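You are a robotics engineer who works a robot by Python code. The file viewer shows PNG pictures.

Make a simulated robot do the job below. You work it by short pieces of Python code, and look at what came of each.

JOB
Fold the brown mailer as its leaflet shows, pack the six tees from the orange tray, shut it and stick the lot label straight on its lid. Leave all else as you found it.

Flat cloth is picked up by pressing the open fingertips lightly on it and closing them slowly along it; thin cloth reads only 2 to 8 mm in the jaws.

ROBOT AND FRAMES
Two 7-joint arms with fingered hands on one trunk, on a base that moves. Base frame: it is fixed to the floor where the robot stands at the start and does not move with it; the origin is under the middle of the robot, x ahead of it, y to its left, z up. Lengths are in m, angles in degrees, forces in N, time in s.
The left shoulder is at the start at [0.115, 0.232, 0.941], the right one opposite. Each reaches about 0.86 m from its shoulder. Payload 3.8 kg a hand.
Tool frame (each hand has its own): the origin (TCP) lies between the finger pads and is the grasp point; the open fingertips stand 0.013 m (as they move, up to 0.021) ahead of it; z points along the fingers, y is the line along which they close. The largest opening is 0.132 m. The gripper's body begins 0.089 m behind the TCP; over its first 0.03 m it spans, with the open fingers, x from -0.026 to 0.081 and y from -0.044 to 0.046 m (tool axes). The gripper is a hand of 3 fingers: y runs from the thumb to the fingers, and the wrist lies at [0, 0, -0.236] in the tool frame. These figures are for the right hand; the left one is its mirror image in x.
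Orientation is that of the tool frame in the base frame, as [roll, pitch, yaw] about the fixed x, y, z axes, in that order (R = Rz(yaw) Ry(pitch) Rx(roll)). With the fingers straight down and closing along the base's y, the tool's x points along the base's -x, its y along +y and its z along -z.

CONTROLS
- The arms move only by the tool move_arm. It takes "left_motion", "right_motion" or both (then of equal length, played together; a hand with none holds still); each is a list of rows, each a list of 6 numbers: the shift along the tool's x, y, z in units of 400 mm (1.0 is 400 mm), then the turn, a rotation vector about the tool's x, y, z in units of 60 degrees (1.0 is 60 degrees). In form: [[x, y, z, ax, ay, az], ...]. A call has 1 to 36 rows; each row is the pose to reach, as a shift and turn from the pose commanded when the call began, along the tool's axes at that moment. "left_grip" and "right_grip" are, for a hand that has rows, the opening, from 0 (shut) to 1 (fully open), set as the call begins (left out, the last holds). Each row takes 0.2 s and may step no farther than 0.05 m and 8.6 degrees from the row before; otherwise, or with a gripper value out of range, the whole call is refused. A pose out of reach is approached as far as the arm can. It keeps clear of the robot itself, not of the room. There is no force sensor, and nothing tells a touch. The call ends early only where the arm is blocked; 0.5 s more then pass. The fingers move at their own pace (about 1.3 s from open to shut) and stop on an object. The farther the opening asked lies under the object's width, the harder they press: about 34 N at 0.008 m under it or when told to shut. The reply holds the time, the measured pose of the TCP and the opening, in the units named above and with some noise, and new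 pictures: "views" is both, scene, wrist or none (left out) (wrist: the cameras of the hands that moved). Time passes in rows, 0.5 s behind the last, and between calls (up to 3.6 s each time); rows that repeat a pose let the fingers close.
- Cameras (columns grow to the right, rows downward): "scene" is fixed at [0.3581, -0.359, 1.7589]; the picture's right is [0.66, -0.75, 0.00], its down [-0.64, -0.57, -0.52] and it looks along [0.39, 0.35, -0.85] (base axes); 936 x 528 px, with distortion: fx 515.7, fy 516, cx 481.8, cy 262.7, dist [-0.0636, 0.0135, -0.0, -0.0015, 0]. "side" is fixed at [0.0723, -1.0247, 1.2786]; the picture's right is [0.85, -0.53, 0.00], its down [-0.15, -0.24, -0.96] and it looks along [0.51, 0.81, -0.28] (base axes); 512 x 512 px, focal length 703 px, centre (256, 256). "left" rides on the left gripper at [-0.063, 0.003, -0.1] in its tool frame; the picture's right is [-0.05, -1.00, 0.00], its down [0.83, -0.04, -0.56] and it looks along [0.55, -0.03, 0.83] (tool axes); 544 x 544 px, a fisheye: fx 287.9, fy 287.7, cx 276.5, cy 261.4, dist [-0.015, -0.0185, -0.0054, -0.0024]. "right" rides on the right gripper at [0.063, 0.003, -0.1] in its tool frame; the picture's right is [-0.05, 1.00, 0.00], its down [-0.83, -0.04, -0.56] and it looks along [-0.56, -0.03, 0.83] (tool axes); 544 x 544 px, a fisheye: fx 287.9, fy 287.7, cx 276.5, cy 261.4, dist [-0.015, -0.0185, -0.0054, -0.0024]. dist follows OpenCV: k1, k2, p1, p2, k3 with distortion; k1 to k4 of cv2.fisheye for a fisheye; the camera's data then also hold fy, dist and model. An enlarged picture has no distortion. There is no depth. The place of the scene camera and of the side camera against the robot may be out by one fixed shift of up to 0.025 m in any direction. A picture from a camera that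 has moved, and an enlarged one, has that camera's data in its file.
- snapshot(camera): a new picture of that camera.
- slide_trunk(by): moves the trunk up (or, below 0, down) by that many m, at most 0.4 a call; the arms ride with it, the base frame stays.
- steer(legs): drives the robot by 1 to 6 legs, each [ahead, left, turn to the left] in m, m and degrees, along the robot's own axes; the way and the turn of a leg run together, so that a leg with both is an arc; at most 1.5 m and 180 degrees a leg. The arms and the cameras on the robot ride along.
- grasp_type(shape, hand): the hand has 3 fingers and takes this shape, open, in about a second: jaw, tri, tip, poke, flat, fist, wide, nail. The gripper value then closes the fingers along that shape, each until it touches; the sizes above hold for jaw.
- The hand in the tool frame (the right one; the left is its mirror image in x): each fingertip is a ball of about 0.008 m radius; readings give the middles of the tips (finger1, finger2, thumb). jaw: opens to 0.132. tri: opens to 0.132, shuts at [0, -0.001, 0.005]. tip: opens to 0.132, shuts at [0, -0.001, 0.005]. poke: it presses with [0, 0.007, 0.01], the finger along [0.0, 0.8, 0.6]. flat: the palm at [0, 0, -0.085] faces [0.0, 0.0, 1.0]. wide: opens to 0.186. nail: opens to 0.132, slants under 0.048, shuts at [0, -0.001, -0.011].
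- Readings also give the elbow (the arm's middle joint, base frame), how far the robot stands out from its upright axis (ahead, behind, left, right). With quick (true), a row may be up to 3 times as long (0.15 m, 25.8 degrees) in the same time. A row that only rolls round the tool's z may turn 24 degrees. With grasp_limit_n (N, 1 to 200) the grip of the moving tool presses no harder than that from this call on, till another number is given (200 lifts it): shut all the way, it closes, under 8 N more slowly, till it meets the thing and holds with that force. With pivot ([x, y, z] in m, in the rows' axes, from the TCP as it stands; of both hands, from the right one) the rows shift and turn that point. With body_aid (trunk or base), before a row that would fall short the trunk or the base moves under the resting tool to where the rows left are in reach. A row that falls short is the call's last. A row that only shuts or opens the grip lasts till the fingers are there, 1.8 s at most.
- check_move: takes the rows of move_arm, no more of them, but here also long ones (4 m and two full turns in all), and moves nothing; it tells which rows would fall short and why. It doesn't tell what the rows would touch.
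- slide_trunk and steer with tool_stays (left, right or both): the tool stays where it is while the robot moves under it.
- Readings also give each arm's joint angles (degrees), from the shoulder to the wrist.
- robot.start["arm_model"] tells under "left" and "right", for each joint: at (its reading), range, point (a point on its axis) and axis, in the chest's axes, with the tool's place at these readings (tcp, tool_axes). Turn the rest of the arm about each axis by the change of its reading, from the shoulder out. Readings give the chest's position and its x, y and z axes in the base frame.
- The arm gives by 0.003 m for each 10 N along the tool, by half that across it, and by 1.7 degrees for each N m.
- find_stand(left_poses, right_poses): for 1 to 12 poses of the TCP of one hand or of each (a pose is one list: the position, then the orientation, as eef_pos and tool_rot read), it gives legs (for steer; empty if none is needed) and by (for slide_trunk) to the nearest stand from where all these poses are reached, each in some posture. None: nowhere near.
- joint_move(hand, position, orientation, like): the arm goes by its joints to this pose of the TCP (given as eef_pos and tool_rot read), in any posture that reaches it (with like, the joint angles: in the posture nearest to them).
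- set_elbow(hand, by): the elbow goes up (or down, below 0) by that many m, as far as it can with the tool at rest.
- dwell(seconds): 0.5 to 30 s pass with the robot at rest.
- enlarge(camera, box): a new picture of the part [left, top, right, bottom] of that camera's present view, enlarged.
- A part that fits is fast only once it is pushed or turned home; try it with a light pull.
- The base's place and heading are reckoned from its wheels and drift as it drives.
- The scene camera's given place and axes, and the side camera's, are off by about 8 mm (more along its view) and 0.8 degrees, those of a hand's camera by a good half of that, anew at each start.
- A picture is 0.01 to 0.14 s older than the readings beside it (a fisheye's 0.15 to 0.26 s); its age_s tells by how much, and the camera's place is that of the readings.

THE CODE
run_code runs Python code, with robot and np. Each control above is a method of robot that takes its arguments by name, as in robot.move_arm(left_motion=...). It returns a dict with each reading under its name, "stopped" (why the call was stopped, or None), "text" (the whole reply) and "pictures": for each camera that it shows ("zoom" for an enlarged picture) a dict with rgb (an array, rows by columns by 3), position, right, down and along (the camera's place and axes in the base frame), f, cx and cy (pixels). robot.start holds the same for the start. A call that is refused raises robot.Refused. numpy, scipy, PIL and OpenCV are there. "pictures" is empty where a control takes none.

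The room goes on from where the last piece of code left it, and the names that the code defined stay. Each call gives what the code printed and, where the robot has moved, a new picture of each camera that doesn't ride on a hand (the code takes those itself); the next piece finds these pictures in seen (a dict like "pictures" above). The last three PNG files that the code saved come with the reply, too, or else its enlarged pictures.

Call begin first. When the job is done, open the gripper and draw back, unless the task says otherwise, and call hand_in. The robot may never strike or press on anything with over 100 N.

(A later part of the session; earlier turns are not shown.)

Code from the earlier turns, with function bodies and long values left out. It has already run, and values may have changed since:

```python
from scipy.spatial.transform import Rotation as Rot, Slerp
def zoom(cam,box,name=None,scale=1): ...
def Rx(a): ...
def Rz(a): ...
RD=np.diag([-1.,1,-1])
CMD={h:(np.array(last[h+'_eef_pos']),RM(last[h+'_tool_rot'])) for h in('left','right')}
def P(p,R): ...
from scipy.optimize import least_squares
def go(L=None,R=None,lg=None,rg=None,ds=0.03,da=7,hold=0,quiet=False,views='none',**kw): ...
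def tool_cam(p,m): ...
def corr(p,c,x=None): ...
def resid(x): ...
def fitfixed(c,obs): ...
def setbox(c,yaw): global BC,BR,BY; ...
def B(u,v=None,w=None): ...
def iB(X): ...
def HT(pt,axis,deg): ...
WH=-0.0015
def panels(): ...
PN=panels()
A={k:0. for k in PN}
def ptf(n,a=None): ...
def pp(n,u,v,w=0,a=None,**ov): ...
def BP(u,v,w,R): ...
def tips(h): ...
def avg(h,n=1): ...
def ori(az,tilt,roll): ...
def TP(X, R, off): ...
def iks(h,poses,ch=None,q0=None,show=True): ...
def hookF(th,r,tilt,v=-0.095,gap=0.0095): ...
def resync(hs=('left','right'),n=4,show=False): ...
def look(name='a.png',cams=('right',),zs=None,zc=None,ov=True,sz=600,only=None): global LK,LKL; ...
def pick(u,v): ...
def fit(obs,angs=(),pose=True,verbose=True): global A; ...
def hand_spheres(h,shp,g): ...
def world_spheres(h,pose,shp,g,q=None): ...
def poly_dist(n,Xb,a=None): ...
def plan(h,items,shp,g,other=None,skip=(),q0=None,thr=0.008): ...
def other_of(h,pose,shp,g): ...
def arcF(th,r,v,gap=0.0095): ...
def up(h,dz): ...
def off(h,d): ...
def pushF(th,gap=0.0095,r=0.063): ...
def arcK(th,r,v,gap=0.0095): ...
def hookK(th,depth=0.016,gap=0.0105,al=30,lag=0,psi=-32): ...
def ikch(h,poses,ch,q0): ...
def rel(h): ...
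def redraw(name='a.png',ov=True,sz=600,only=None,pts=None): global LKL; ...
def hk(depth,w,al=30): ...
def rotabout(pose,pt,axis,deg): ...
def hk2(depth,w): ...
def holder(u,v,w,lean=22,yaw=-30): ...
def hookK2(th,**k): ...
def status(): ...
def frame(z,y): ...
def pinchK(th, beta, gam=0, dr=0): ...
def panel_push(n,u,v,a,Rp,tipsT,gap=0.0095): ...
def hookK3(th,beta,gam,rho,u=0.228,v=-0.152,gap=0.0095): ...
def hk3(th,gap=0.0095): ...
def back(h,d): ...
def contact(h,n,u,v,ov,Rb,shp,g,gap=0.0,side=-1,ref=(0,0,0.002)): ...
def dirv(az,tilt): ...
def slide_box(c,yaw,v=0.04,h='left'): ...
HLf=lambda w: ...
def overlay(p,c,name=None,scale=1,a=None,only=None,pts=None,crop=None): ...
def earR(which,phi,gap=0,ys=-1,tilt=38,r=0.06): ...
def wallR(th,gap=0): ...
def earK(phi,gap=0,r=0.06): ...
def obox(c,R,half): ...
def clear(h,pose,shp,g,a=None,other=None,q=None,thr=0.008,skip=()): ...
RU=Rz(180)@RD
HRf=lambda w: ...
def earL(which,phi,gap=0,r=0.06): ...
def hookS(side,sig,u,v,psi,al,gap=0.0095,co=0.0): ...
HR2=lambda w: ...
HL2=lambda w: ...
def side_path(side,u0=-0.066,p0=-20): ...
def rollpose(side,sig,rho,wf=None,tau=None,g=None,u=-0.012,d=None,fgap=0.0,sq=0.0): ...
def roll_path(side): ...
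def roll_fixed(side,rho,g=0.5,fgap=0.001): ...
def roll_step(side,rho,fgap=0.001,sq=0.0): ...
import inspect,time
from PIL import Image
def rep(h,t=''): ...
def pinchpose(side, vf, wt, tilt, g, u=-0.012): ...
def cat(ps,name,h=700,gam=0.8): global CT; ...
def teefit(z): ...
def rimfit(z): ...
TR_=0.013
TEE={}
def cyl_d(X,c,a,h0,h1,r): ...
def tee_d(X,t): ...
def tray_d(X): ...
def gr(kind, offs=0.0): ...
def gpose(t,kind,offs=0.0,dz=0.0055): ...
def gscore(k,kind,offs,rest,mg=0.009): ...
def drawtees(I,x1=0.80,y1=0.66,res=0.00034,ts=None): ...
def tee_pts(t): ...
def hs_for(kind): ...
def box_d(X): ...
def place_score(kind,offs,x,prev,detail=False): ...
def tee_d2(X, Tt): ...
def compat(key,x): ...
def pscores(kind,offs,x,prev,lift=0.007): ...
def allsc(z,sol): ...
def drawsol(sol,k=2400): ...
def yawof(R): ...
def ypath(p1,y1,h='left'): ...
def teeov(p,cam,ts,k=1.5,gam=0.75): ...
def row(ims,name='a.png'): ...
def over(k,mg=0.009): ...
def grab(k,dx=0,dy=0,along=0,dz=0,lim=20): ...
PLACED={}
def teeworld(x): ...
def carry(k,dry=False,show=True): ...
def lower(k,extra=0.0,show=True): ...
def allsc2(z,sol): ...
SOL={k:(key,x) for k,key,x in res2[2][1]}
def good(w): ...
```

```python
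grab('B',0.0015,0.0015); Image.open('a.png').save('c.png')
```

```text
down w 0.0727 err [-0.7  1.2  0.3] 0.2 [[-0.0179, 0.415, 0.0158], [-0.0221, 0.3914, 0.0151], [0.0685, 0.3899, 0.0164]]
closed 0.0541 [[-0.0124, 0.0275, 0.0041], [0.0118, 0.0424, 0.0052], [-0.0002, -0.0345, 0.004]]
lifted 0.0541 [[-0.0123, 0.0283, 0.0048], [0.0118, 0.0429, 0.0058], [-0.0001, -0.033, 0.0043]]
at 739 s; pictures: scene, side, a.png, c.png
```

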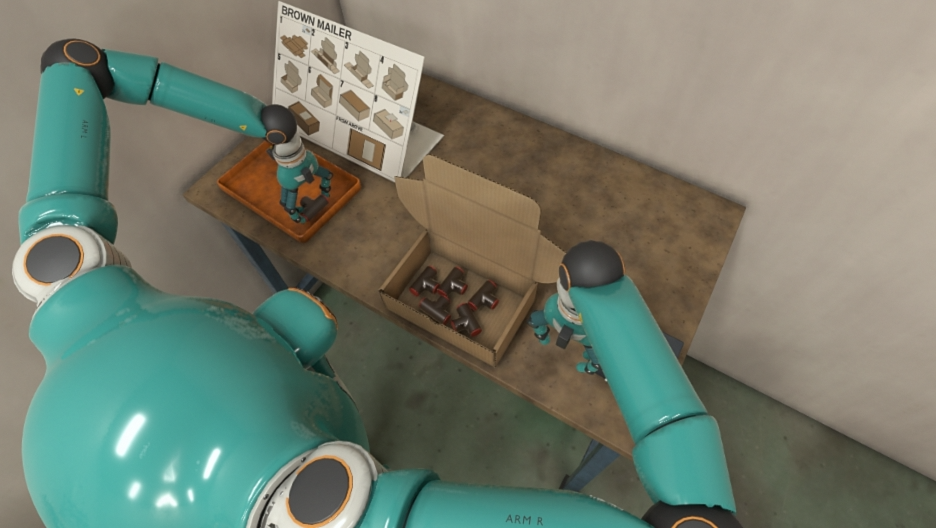

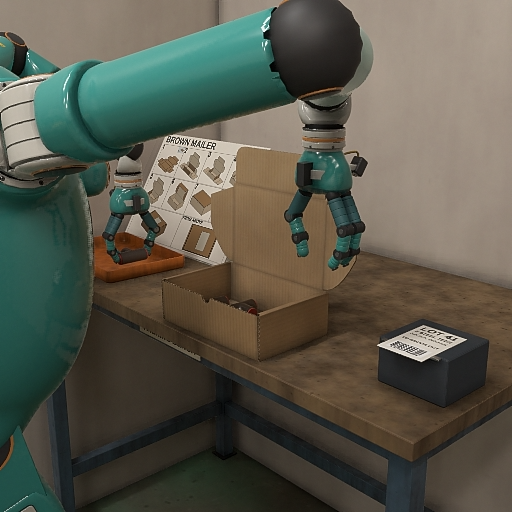

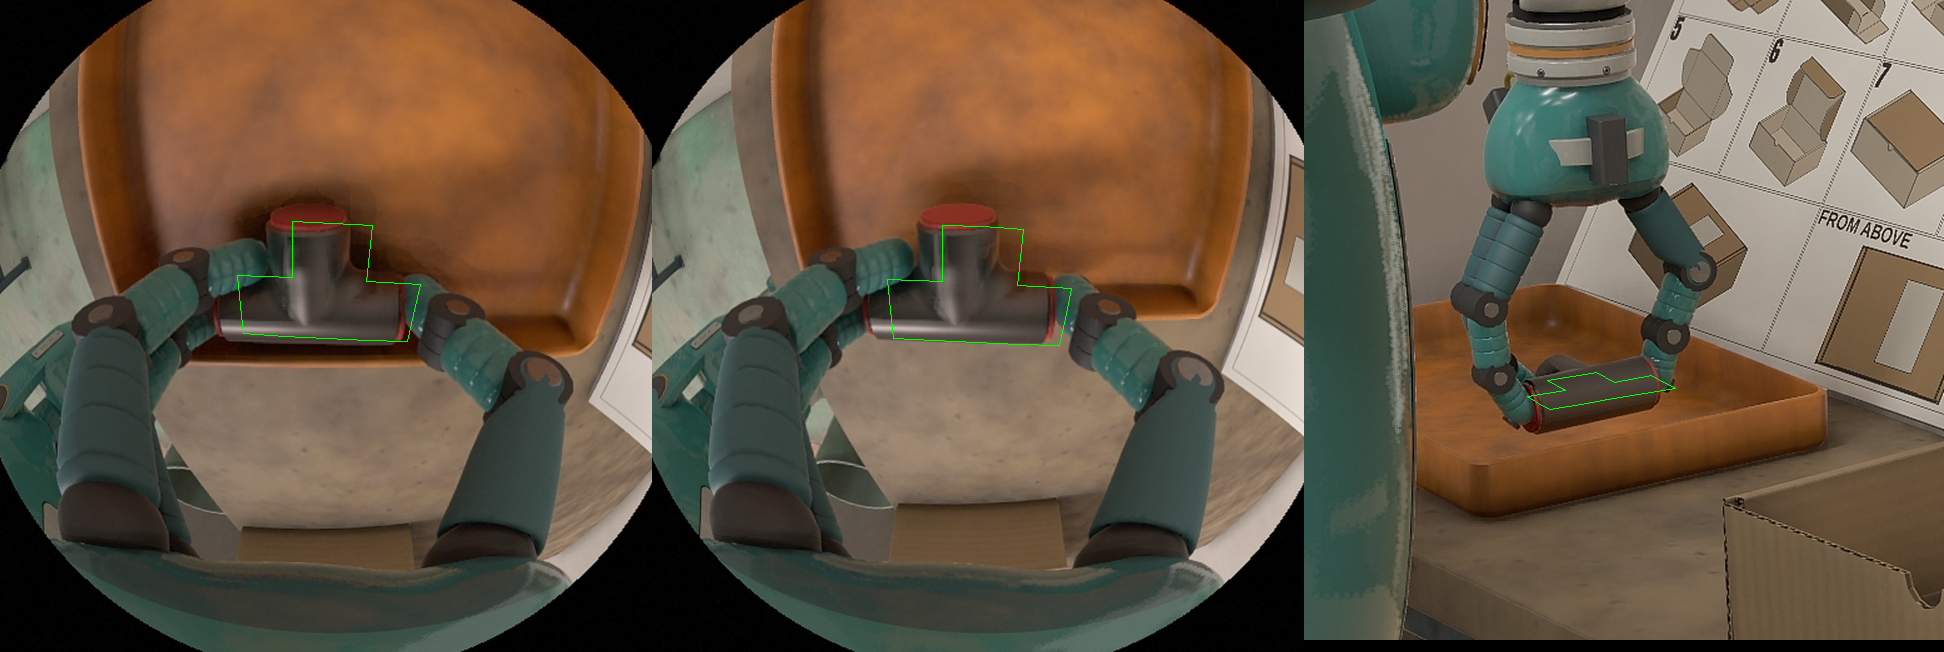

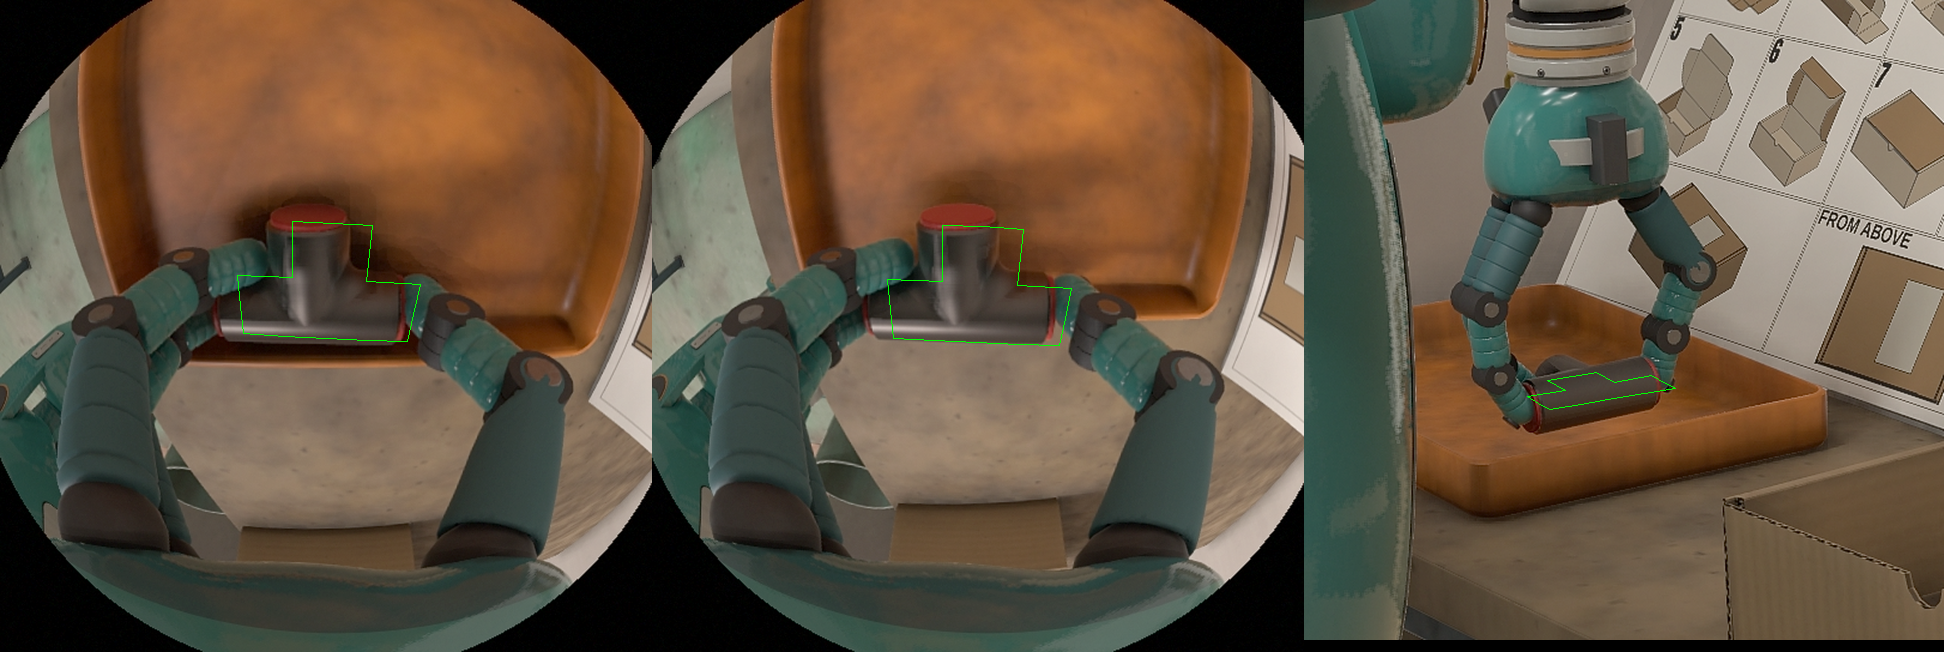

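```python
d=np.array([0.012,0.06,0])
go(L=P(CMD['left'][0]+d,CMD['left'][1]),ds=0.012,quiet=True)
go(L=off('left',[0,0,-0.0295]),ds=0.006,quiet=True); rep('left')
go(lg=0.62,hold=2,quiet=True); go(L=off('left',[0,0,0.04]),ds=0.012,quiet=True)
TEE['B']=(TEE['B'][0]+d+[-0.004,0.001,0],TEE['B'][1]); SOL['B']=(('f-',0.002),SOL['B'][1])
over('B',mg=0.012)
```

```text
w 0.0541 err [ 1.   2.3 -0.1] 0.4 [[0.0201, 0.471, 0.0151], [0.0035, 0.4489, 0.0142], [0.0825, 0.4505, 0.0165]]
resync left [-0.2 -0.4 -2.5] 0.43
L box [0.043  0.4512 0.0527] err [-0.   2.4  0.5] 0.4 w 0.0764 J [  97   78 -118   98  -77   53   28] elb [0.43 0.52 1.27]
R box [-0.0641 -0.2442  0.199 ] err [ 0.  -1.8 -0.8] 0.1 w 0.0525 J [ 95  89 -86 119 -78  80 -45] elb [ 0.48 -0.49  1.28]
at 749 s; pictures: scene, side, a.png
```

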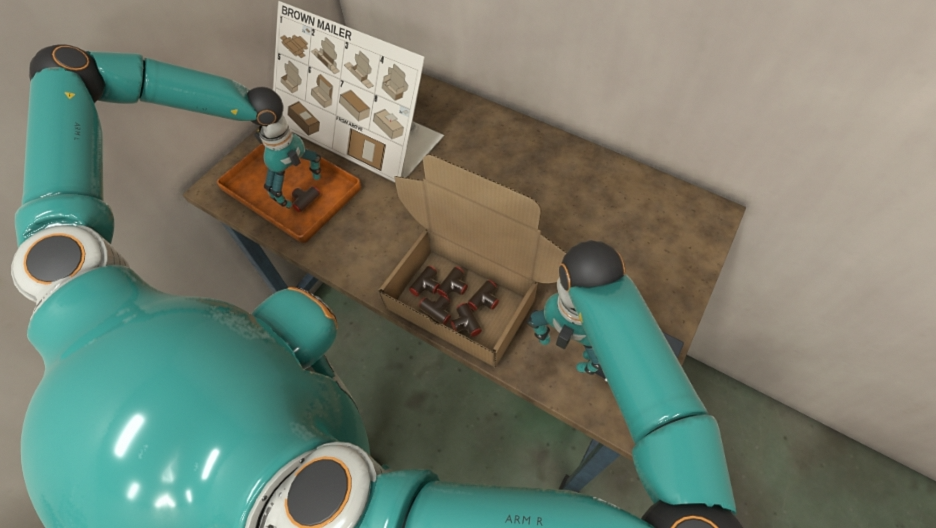

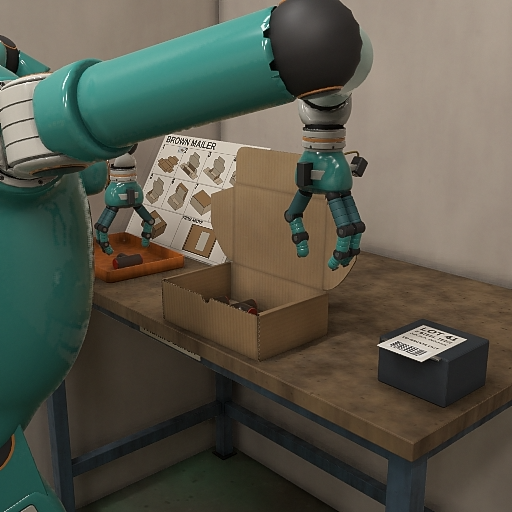

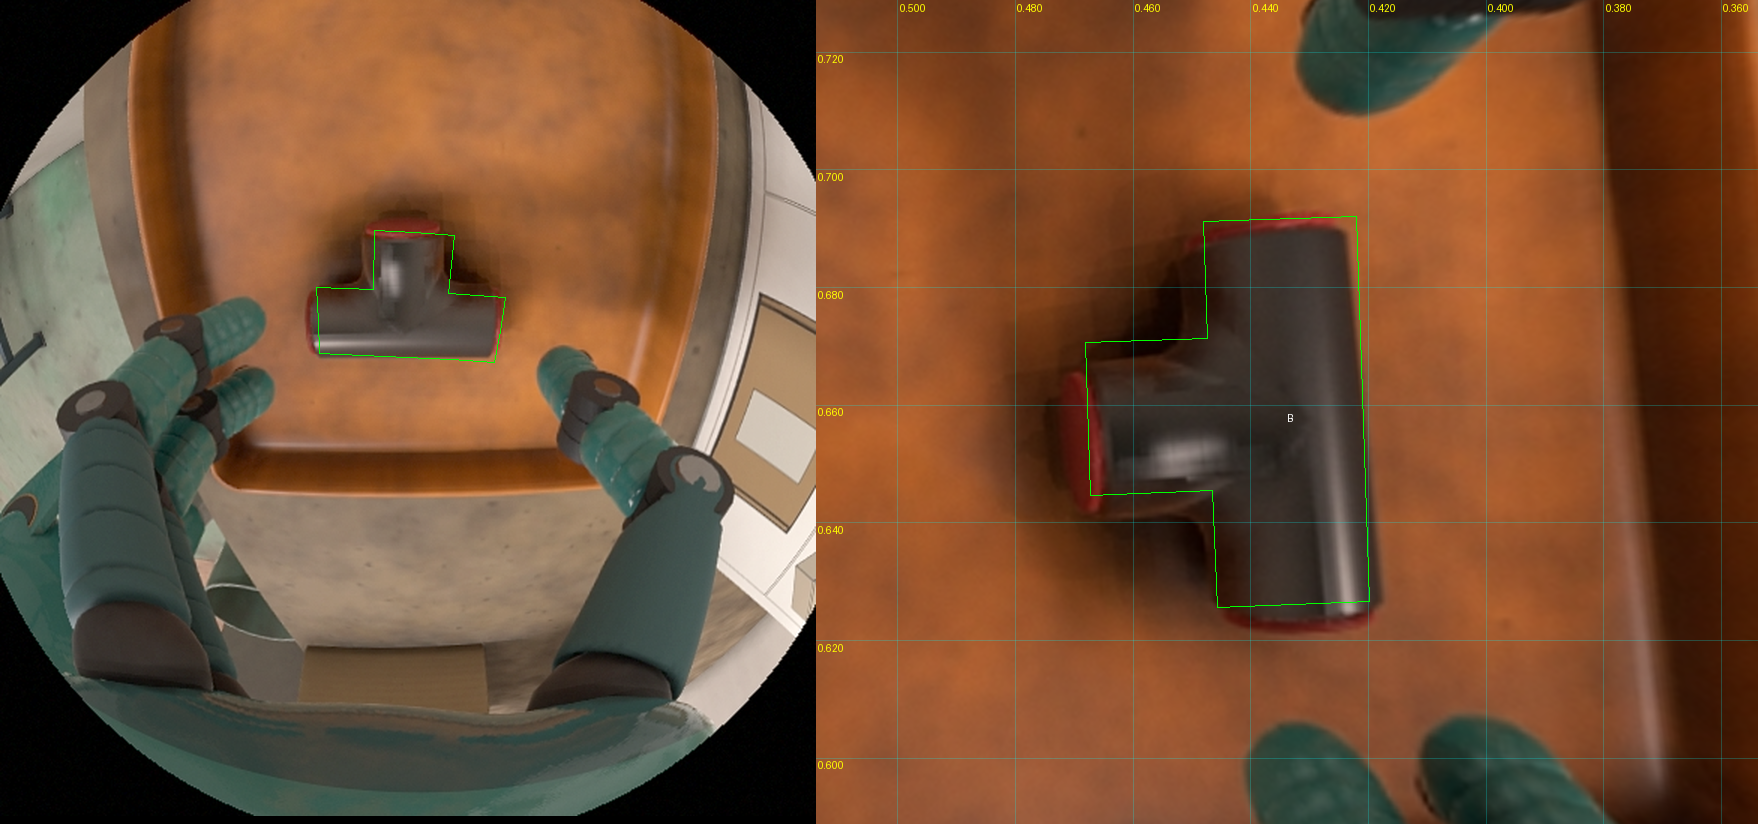

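```python
TEE['B']=(TEE['B'][0],Rz(4)@TEE['B'][1])
grab('B',-0.002,-0.0012); Image.open('a.png').save('c.png')
if good(0.060): carry('B')
```

```text
down w 0.0764 err [0.  2.5 1.8] 0.3 [[-0.005, 0.4638, 0.0167], [-0.0059, 0.4392, 0.0166], [0.0885, 0.445, 0.0171]]
closed 0.0601 [[-0.0117, 0.0384, 0.0047], [0.0122, 0.0393, 0.0052], [-0.0003, -0.039, 0.0036]]
lifted 0.0601 [[-0.0117, 0.0384, 0.0047], [0.0122, 0.0393, 0.0052], [-0.0003, -0.039, 0.0036]]
[-0.005 -0.087  0.132] [109   7 -91  64 -74  76  88] m29 ['OTHER blk/th1 58']
[-0.002 -0.087  0.125] [108   7 -91  63 -74  75  87] m28 ['OTHER blk/th1 60']
[-0.002 -0.087  0.069] [102   4 -92  60 -80  73  87] m25 ['eFR/f+2 8', 'SR/f+2 10', 'TR/f+2 5', 'IR/f+2 4']
[-0.002 -0.087  0.021] [ 96   1 -92  56 -85  71  86] m22 ['F/f-1 7', 'eFR/f+1 5', 'SR/f+1 8', 'TR/f+0 5', 'IR/f+1 1', 'OTHER wrist/th1 58']
resync left [-1.7  1.3  0.4] 0.13
L box [-0.001  -0.0859  0.1089] err [ 0.7  0.7 -1.1] 0.2 w 0.0597 J [ 111    5 -100   62  -66   70   85] elb [0.57 0.15 1.24]
R box [-0.0642 -0.2443  0.1992] err [-0.1 -1.9 -0.6] 0.1 w 0.0525 J [ 96  89 -86 120 -78  80 -45] elb [ 0.48 -0.49  1.28]
at 761 s; pictures: scene, side, c.png, a.png
```

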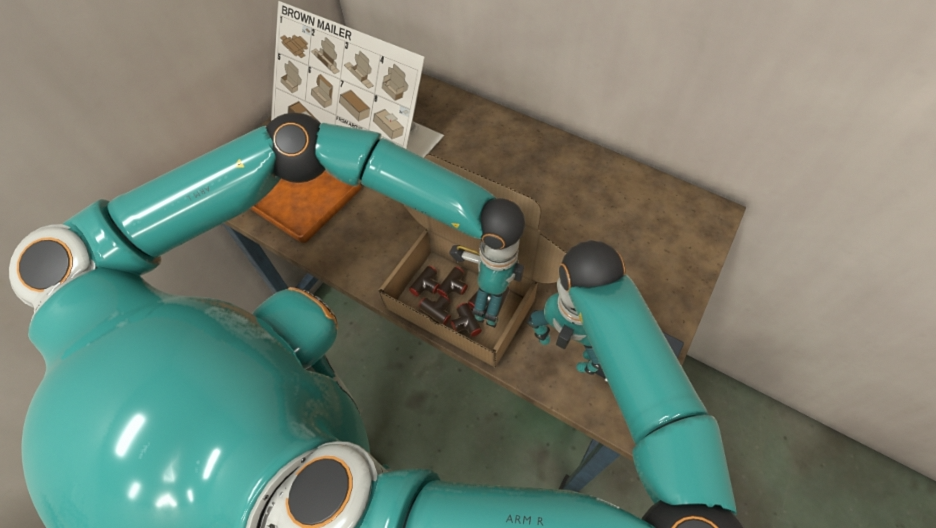

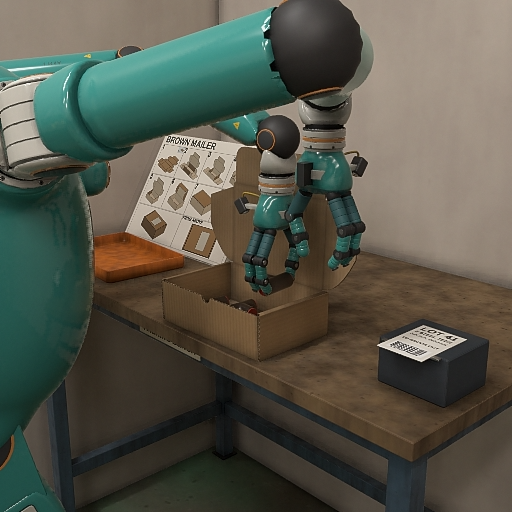

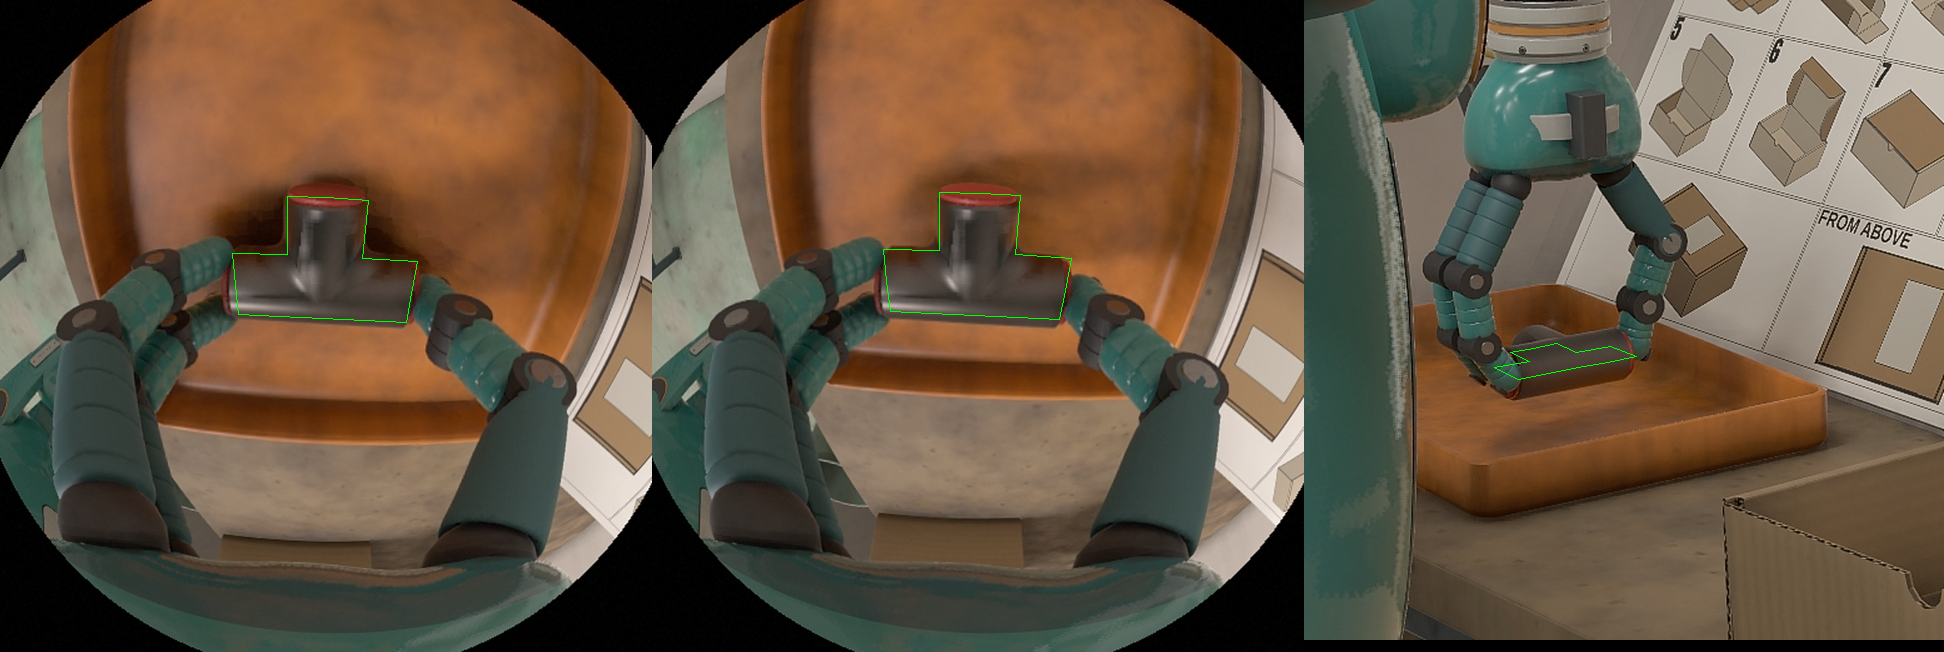

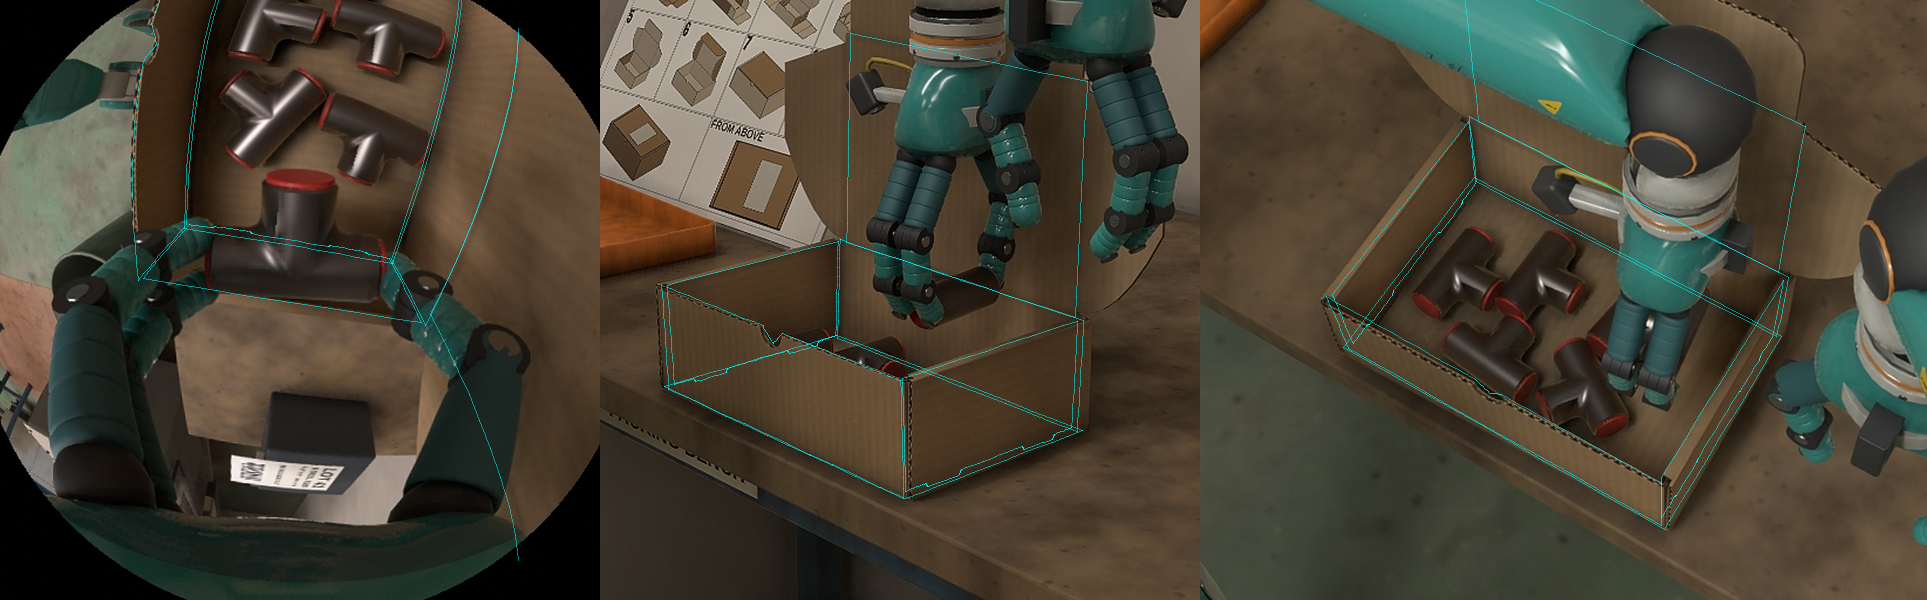

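```python
prev=[(iB(c)*[1,1,0]+[0,0,TR_],BR.T@b) for c,b in PLACED.values()]
bst=max(((min(pscores(*SOL['B'][0],(u,v,t_),prev)[0][:-2]),u,v,t_) for u in np.arange(-0.004,0.0041,0.001) for v in np.arange(-0.092,-0.085,0.001) for t_ in np.arange(1.56,1.74,0.03))); print(bst)
SOL['B']=(SOL['B'][0],np.array(bst[1:]))
lower('B'); status()
```

```text
(np.float64(0.0030571714981677874), np.float64(-0.002), np.float64(-0.092), np.float64(1.56))
lift 0.001 w 0.0597 err [0.1 0.3 1. ] 0.0 [[-0.0407, -0.0775, 0.0158], [-0.0419, -0.1014, 0.0153], [0.035, -0.0901, 0.0163]]
L box [-0.0324  0.2178  0.1325] err [-2.4 -2.2 -2.5] 0.2 w 0.0717 J [ 113   59 -111  119  -79   59   78] elb [0.5  0.43 1.32]
R box [-0.0644 -0.2439  0.199 ] err [-0.3 -1.6 -0.8] 0.2 w 0.0525 J [ 95  89 -86 119 -78  80 -45] elb [ 0.48 -0.49  1.28]
at 769 s; pictures: scene, side, b.png
```

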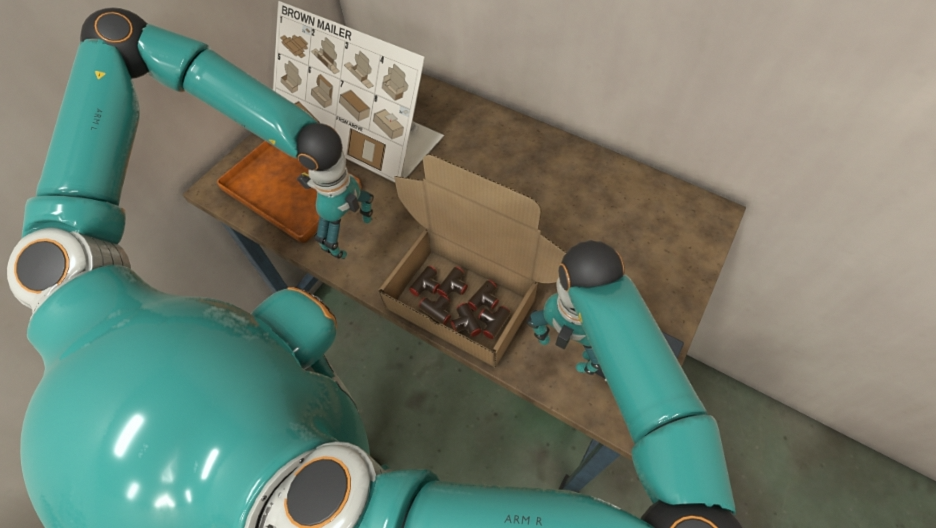

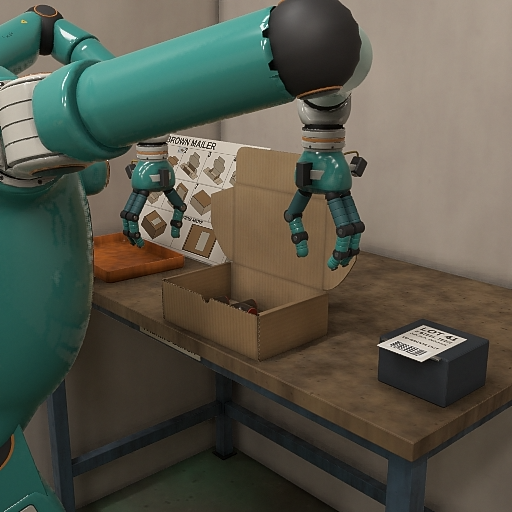

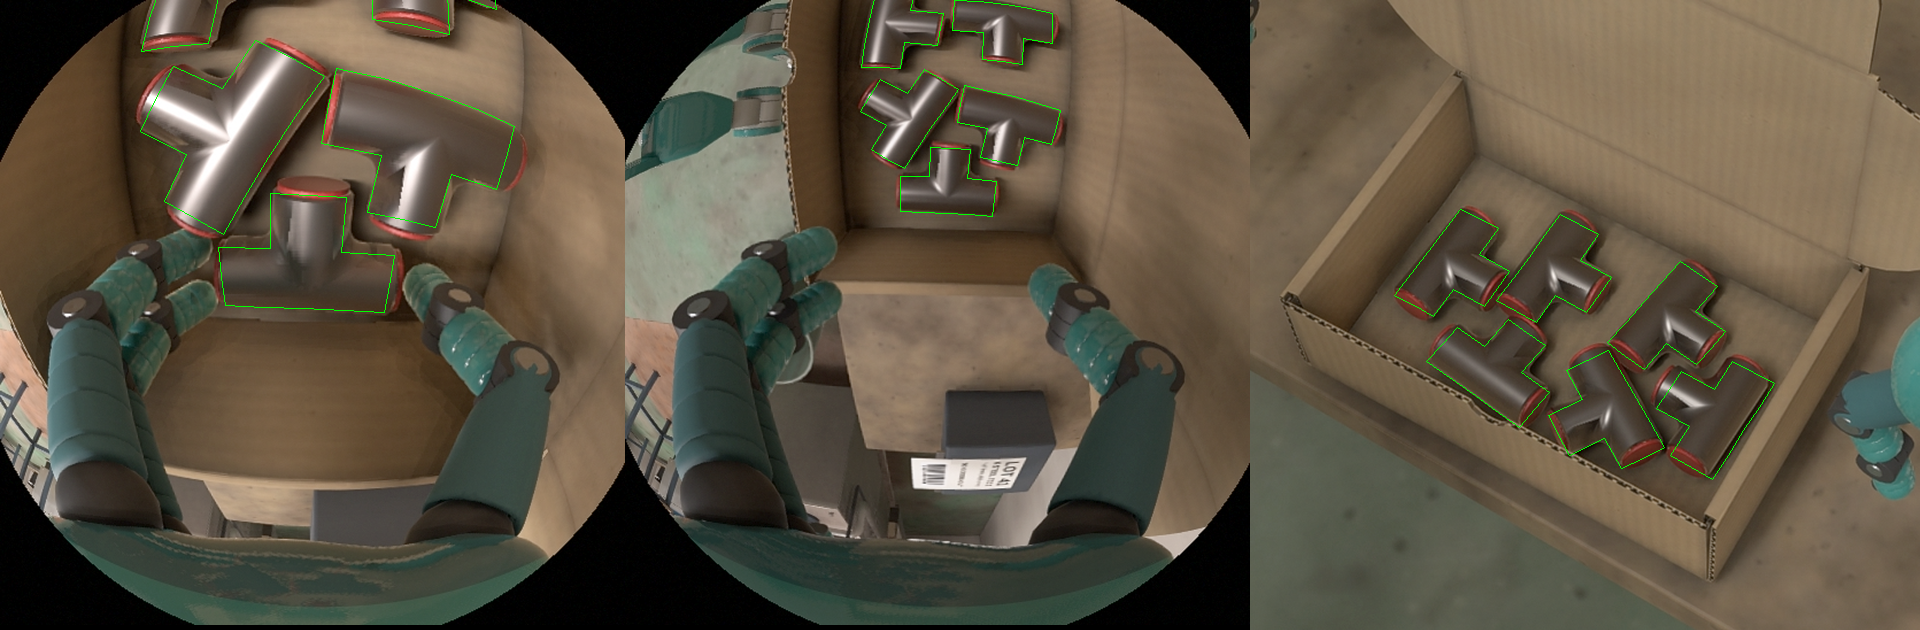

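```python
for k in ['K','lid','tuck','DL','F']: print(k,PN[k])
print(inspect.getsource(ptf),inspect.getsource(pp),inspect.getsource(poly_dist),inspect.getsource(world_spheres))
go(L=ypath(B(-0.05,0.16,0.16),BY),R=BP(-0.05,-0.16,0.16,RU),lg=0.4,rg=0.4,quiet=True); resync(('left','right'),2)
Zs=zoom('side',[150,135,380,365]); Zc=zoom('scene',[370,145,590,370])
LK={'side':Zs,'scene':Zc}; redraw('a.png',True,880,['base','F','K','lid','tuck','DL','DR','SL','SR'])
print(Image.open('a.png').size)
```

```text
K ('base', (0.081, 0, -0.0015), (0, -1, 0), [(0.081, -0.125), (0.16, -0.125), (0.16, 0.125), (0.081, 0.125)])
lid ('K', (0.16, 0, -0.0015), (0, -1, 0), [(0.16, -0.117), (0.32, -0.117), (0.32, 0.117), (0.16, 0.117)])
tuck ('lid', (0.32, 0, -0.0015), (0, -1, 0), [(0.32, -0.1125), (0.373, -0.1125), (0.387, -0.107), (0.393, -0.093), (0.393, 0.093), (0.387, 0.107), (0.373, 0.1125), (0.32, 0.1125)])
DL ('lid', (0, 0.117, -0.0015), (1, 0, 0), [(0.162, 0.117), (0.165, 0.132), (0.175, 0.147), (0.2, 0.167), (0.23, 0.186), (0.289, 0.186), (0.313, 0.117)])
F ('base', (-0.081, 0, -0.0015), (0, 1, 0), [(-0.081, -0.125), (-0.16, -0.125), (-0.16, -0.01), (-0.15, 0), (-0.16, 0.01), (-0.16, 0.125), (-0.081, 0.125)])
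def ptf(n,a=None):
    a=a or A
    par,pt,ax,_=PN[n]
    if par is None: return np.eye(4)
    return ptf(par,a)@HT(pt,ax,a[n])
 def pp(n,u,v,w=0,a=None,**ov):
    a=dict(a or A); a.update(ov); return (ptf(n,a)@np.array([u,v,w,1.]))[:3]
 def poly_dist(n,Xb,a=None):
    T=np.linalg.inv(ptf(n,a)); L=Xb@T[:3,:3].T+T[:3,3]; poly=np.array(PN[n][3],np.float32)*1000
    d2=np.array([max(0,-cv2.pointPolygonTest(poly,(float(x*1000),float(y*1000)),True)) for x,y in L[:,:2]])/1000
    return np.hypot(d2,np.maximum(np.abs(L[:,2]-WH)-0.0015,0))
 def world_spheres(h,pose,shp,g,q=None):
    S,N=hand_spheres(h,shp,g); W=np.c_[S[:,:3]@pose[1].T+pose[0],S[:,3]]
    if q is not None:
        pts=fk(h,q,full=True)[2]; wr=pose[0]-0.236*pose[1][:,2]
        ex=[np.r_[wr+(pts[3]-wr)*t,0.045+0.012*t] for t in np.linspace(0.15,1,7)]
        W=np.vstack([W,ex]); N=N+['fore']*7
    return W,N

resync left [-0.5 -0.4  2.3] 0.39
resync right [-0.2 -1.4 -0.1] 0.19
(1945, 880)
at 774 s; pictures: scene, side, a.png
```

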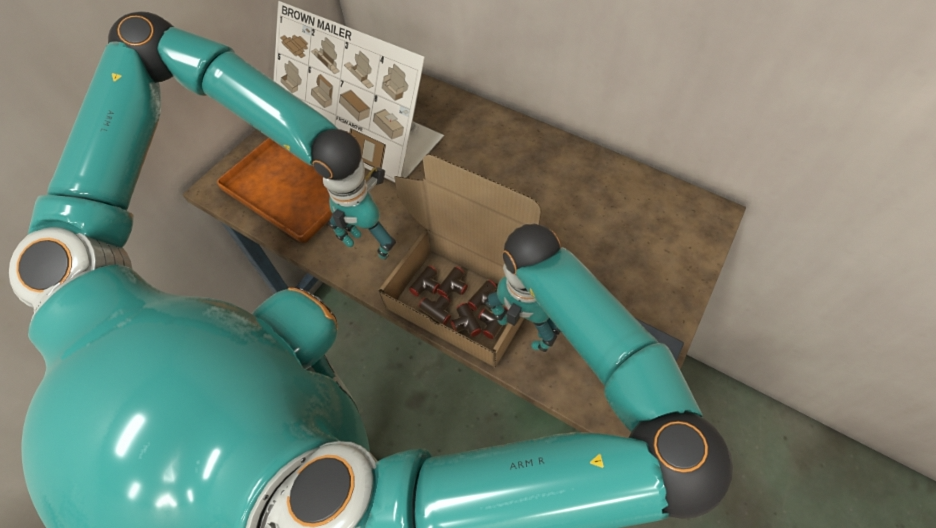

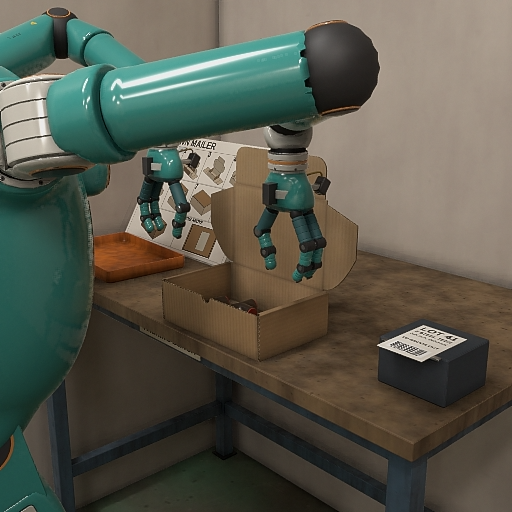

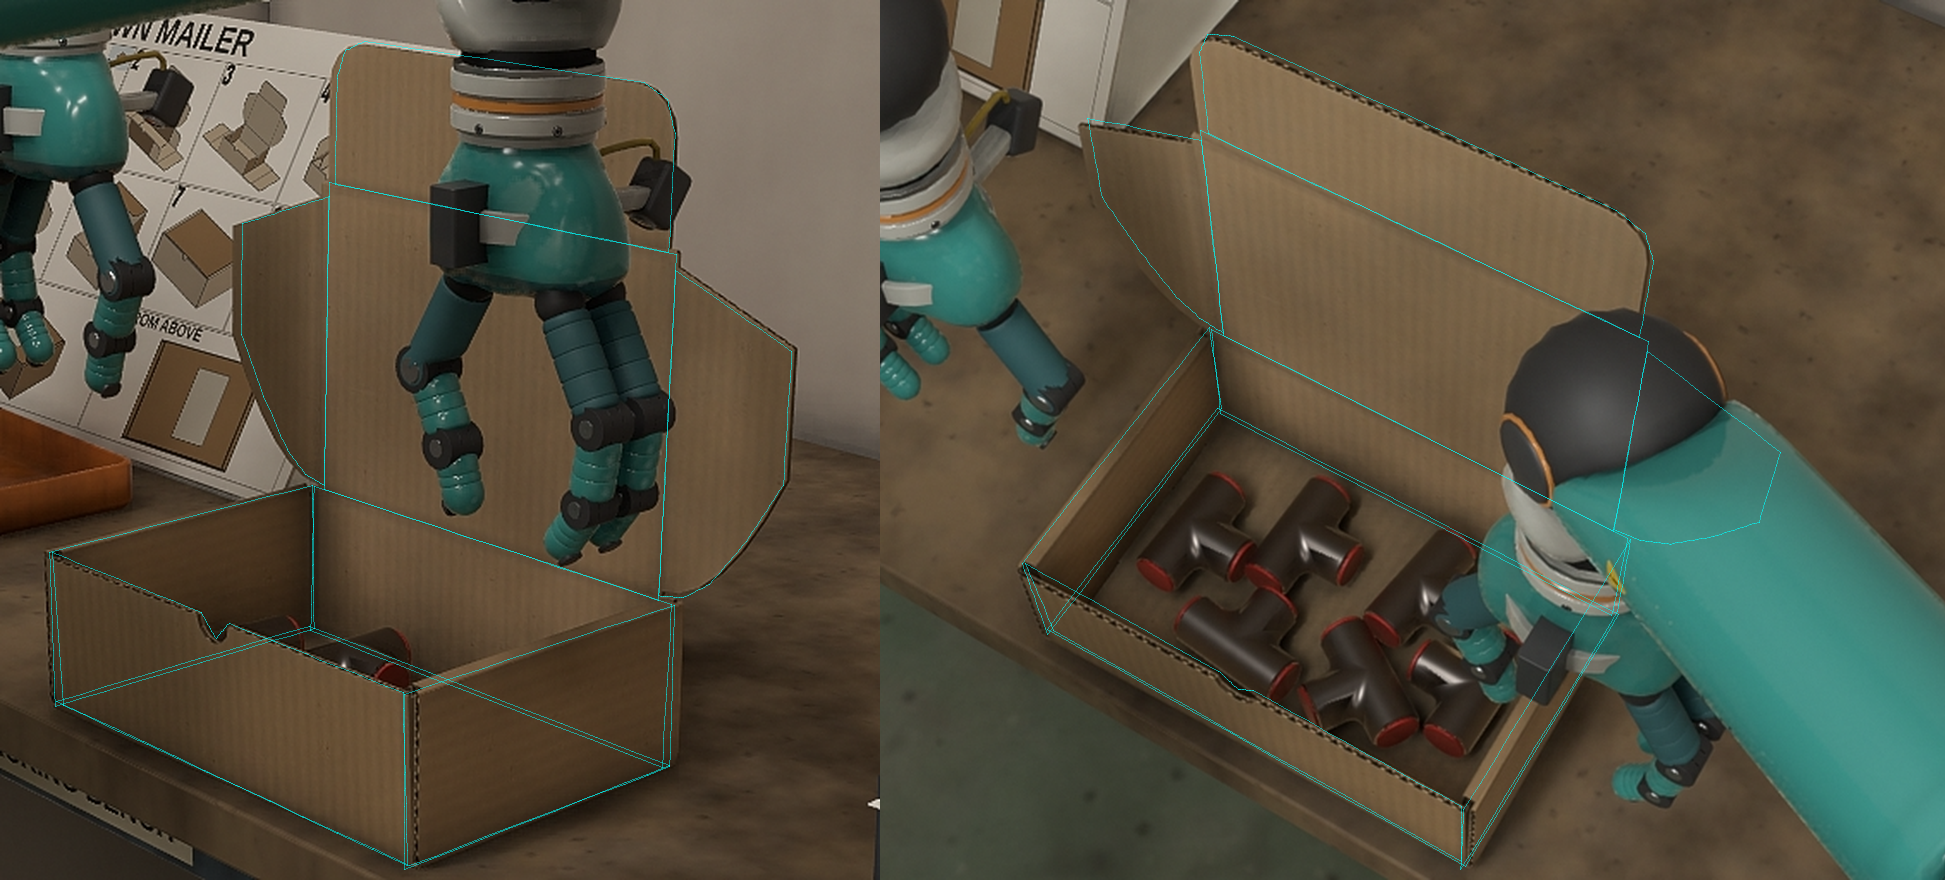

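```python
setbox(B(0.0,-0.0005,0),BY)
POLY={n:np.array(PN[n][3],float) for n in PN}
def pdist(n,X,a):
    T=ptf(n,a); L=(X-T[:3,3])@T[:3,:3]; Pq=POLY[n]; Q=np.roll(Pq,-1,0); E=Q-Pq; D=L[:,None,:2]-Pq[None]
    t=np.clip((D*E).sum(2)/(E*E).sum(1),0,1); d2=np.linalg.norm(D-t[...,None]*E,axis=2).min(1)
    y=L[:,1][:,None]; cr=((Pq[None,:,1]>y)!=(Q[None,:,1]>y))&(L[:,0][:,None]<E[None,:,0]*(y-Pq[None,:,1])/np.where(np.abs(E[None,:,1])<1e-12,1e-12,E[None,:,1])+Pq[None,:,0])
    d2=np.where(cr.sum(1)%2==1,0,d2); return np.hypot(d2,L[:,2]-WH)-0.0015,L
_G=np.linspace(0,1,21); HSG={h:np.array([hand_spheres(h,'jaw',g)[0] for g in _G]) for h in('left','right')}; NM=np.array(hand_spheres('left','jaw',0.3)[1])
def hsg(h,g):
    x=np.clip(g,0,1)*20; i=min(int(x),19); return HSG[h][i]*(1-(x-i))+HSG[h][i+1]*(x-i)
IX={'th':np.where(np.char.startswith(NM,'th'))[0],'thtip':np.where(NM=='thtip')[0],'ftip':np.where((NM=='f+tip')|(NM=='f-tip'))[0],'f':np.where(np.char.startswith(NM,'f'))[0]}
IX['tips']=np.r_[IX['ftip'],IX['thtip']]; IX['fend']=np.where(np.isin(NM,['f+tip','f-tip','f+2','f-2']))[0]; IX['thend']=np.where(np.isin(NM,['thtip','th2']))[0]; IX['ends']=np.r_[IX['fend'],IX['thend']]
ALLP=('lid','tuck','DL','DR','K','F','SL','SR','IL','IR')
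def solve(h,ov,cons,x0,Rpref,gpref=None,wR=1.0,wg=2.0,wprev=0.0,marg=0.004,panels=ALLP,extra=None):
    """cons: dicts(tip=index key for the placed point, part=index key that may touch, panel, side(+1 inner), uv, wuv, gap, also)"""
    a=dict(A); a.update(ov); p0,R0,g0=x0
    def un(x): return p0+x[:3]*0.001,Rot.from_rotvec(x[3:6]*0.01).as_matrix()@R0,g0+x[6]*0.01
    def rs(x,rep_=False):
        p,R,g=un(x); S=hsg(h,g); W=S[:,:3]@R.T+p; r=[]; D={}; Ls={}
        for n in panels: d,L=pdist(n,W,a); D[n]=d-S[:,3]; Ls[n]=L
        M={n:np.full(len(S),marg) for n in panels}; info=[]
        for c in cons:
            n=c['panel']; ip=IX[c['part']]; it=IX[c['tip']]; L=Ls[n]; sd=c['side']*(L[:,2]-WH)-0.0015-S[:,3]; gap=c.get('gap',0)
            for m in (n,)+tuple(c.get('also',())): M[m][ip]=min(0,gap)
            dm=min(sd[it].min(),min(D[m][ip].min() for m in (n,)+tuple(c.get('also',()))))
            r.append(3000*(dm-gap)); r+=list(3000*np.minimum(sd[it]-gap,0))
            if c.get('both'): r+=list(c['both']*1000*(sd[it]-gap))
            j=it[sd[it].argmin()]; uv=L[it,:2].mean(0); r+=list(1000*np.array(c['wuv'])*(uv-c['uv'])); info.append((n,np.round(uv,3).tolist(),'tip%.1f'%(1000*sd[it].min()),'d%.1f'%(1000*dm)))
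        for n in panels: r+=list(1500*np.minimum(D[n]-M[n],0))
        r+=list(1500*np.minimum(W[:,2]-S[:,3]-0.005,0))
        r+=list(wR*Rot.from_matrix(R@Rpref.T).as_rotvec()*10); r.append(wg*10*(g-(g0 if gpref is None else gpref))); r.append(300*min(g,0)); r.append(300*max(g-1,0)); r+=list(wprev*x[3:6]*0.1)
        if extra is not None: r+=list(extra(p,R,g,W,S))
        if rep_: return info,[(n,str(NM[(D[n]-M[n]).argmin()]),round(1000*D[n][(D[n]-M[n]).argmin()],1)) for n in panels if (D[n]-M[n]).min()<-0.0007]
        return np.array(r)
    so=least_squares(rs,np.zeros(7),diff_step=None,x_scale=1.0,max_nfev=60,method='trf',jac='2-point')
    return un(so.x),rs(so.x,True)
def mirror(x):
    p,R,g=x; Mv=np.diag([1,-1,1.]); return Mv@p,Mv@R@np.diag([-1,1,1.]),g
def wp(x): return BP(*x[0],x[1])
def desc(x): return 'p%s z%s y%s g%.2f'%(np.round(x[0],3),np.round(x[1][:,2],2),np.round(x[1][:,1],2),x[2])
def fork_path(lam,Kang=88):
    out=[]; x=(np.array([0.083-0.12*np.sin(np.radians(lam)),0.137,0.2]),Rx(-15)@Rz(-18)@RD,0.45)
    for dl in (0,8,16,25,35,45,55,65,75,85,93,100):
        ov={'lid':lam,'K':Kang,'DL':dl}
        cons=[dict(tip='ftip',part='fend',panel='DL',side=-1,uv=(0.268,0.170),wuv=(0.3,0.6)),
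              dict(tip='thtip',part='th',panel='lid',side=1,uv=(0.272,0.098 if dl<50 else 0.085),wuv=(0.3,0.15),also=('tuck',),gap=0.0 if dl<80 else 0.002)]
        x,info=solve('left',ov,cons,x,Rx(-15)@Rz(-18+0.8*dl)@RD,gpref=0.42,wR=0.6,wprev=0.5,panels=('lid','tuck','DL'))
        out.append((x,ov)); print(dl,desc(x),info)
    return out
t0=time.time(); FP=fork_path(3); print(time.time()-t0)
```

```text
0 p[0.087 0.139 0.192] z[ 0.16 -0.17 -0.97] y[ 0.41  0.91 -0.09] g0.46 ([('DL', [0.266, 0.17], 'tip-0.0', 'd-0.0'), ('lid', [0.274, 0.104], 'tip-0.0', 'd-0.0')], [])
8 p[0.083 0.14  0.192] z[ 0.18 -0.14 -0.97] y[ 0.31  0.95 -0.08] g0.45 ([('DL', [0.267, 0.17], 'tip-0.0', 'd-0.0'), ('lid', [0.274, 0.104], 'tip0.0', 'd0.0')], [])
16 p[0.079 0.14  0.192] z[ 0.18 -0.12 -0.98] y[ 0.2   0.98 -0.08] g0.45 ([('DL', [0.267, 0.17], 'tip-0.0', 'd-0.0'), ('lid', [0.274, 0.103], 'tip0.0', 'd0.0')], [])
25 p[0.074 0.14  0.192] z[ 0.18 -0.1  -0.98] y[ 0.07  0.99 -0.09] g0.44 ([('DL', [0.266, 0.17], 'tip-0.0', 'd-0.0'), ('lid', [0.274, 0.103], 'tip0.0', 'd0.0')], [])
35 p[0.069 0.139 0.192] z[ 0.17 -0.08 -0.98] y[-0.06  0.99 -0.1 ] g0.44 ([('DL', [0.266, 0.17], 'tip-0.0', 'd-0.0'), ('lid', [0.274, 0.102], 'tip0.2', 'd0.0')], [])
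45 p[0.063 0.136 0.192] z[ 0.15 -0.08 -0.99] y[-0.17  0.98 -0.1 ] g0.43 ([('DL', [0.266, 0.17], 'tip-0.0', 'd-0.0'), ('lid', [0.274, 0.101], 'tip2.5', 'd0.0')], [])
55 p[0.058 0.129 0.191] z[ 0.15 -0.05 -0.99] y[-0.26  0.96 -0.09] g0.46 ([('DL', [0.267, 0.17], 'tip-0.0', 'd-0.0'), ('lid', [0.274, 0.092], 'tip3.8', 'd0.0')], [])
65 p[0.052 0.124 0.191] z[ 0.11 -0.05 -0.99] y[-0.33  0.94 -0.08] g0.44 ([('DL', [0.267, 0.17], 'tip-0.0', 'd-0.0'), ('lid', [0.273, 0.089], 'tip7.3', 'd-0.0')], [])
75 p[0.047 0.118 0.191] z[ 0.08 -0.06 -1.  ] y[-0.4   0.91 -0.09] g0.42 ([('DL', [0.267, 0.17], 'tip-0.0', 'd-0.0'), ('lid', [0.273, 0.086], 'tip10.9', 'd-0.0')], [])
85 p[0.043 0.112 0.191] z[ 0.11 -0.06 -0.99] y[-0.46  0.88 -0.11] g0.38 ([('DL', [0.266, 0.171], 'tip0.0', 'd0.0'), ('lid', [0.274, 0.082], 'tip13.6', 'd2.0')], [])
93 p[0.042 0.106 0.191] z[ 0.15 -0.06 -0.99] y[-0.53  0.84 -0.13] g0.35 ([('DL', [0.266, 0.171], 'tip0.0', 'd0.0'), ('lid', [0.274, 0.08], 'tip13.5', 'd2.0')], [])
100 p[0.041 0.102 0.191] z[ 0.21 -0.04 -0.98] y[-0.59  0.79 -0.16] g0.33 ([('DL', [0.265, 0.171], 'tip0.0', 'd0.0'), ('lid', [0.275, 0.078], 'tip12.9', 'd2.0')], [])
2.87385630607605
at 774 s; pictures: none, as the robot has not moved
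```

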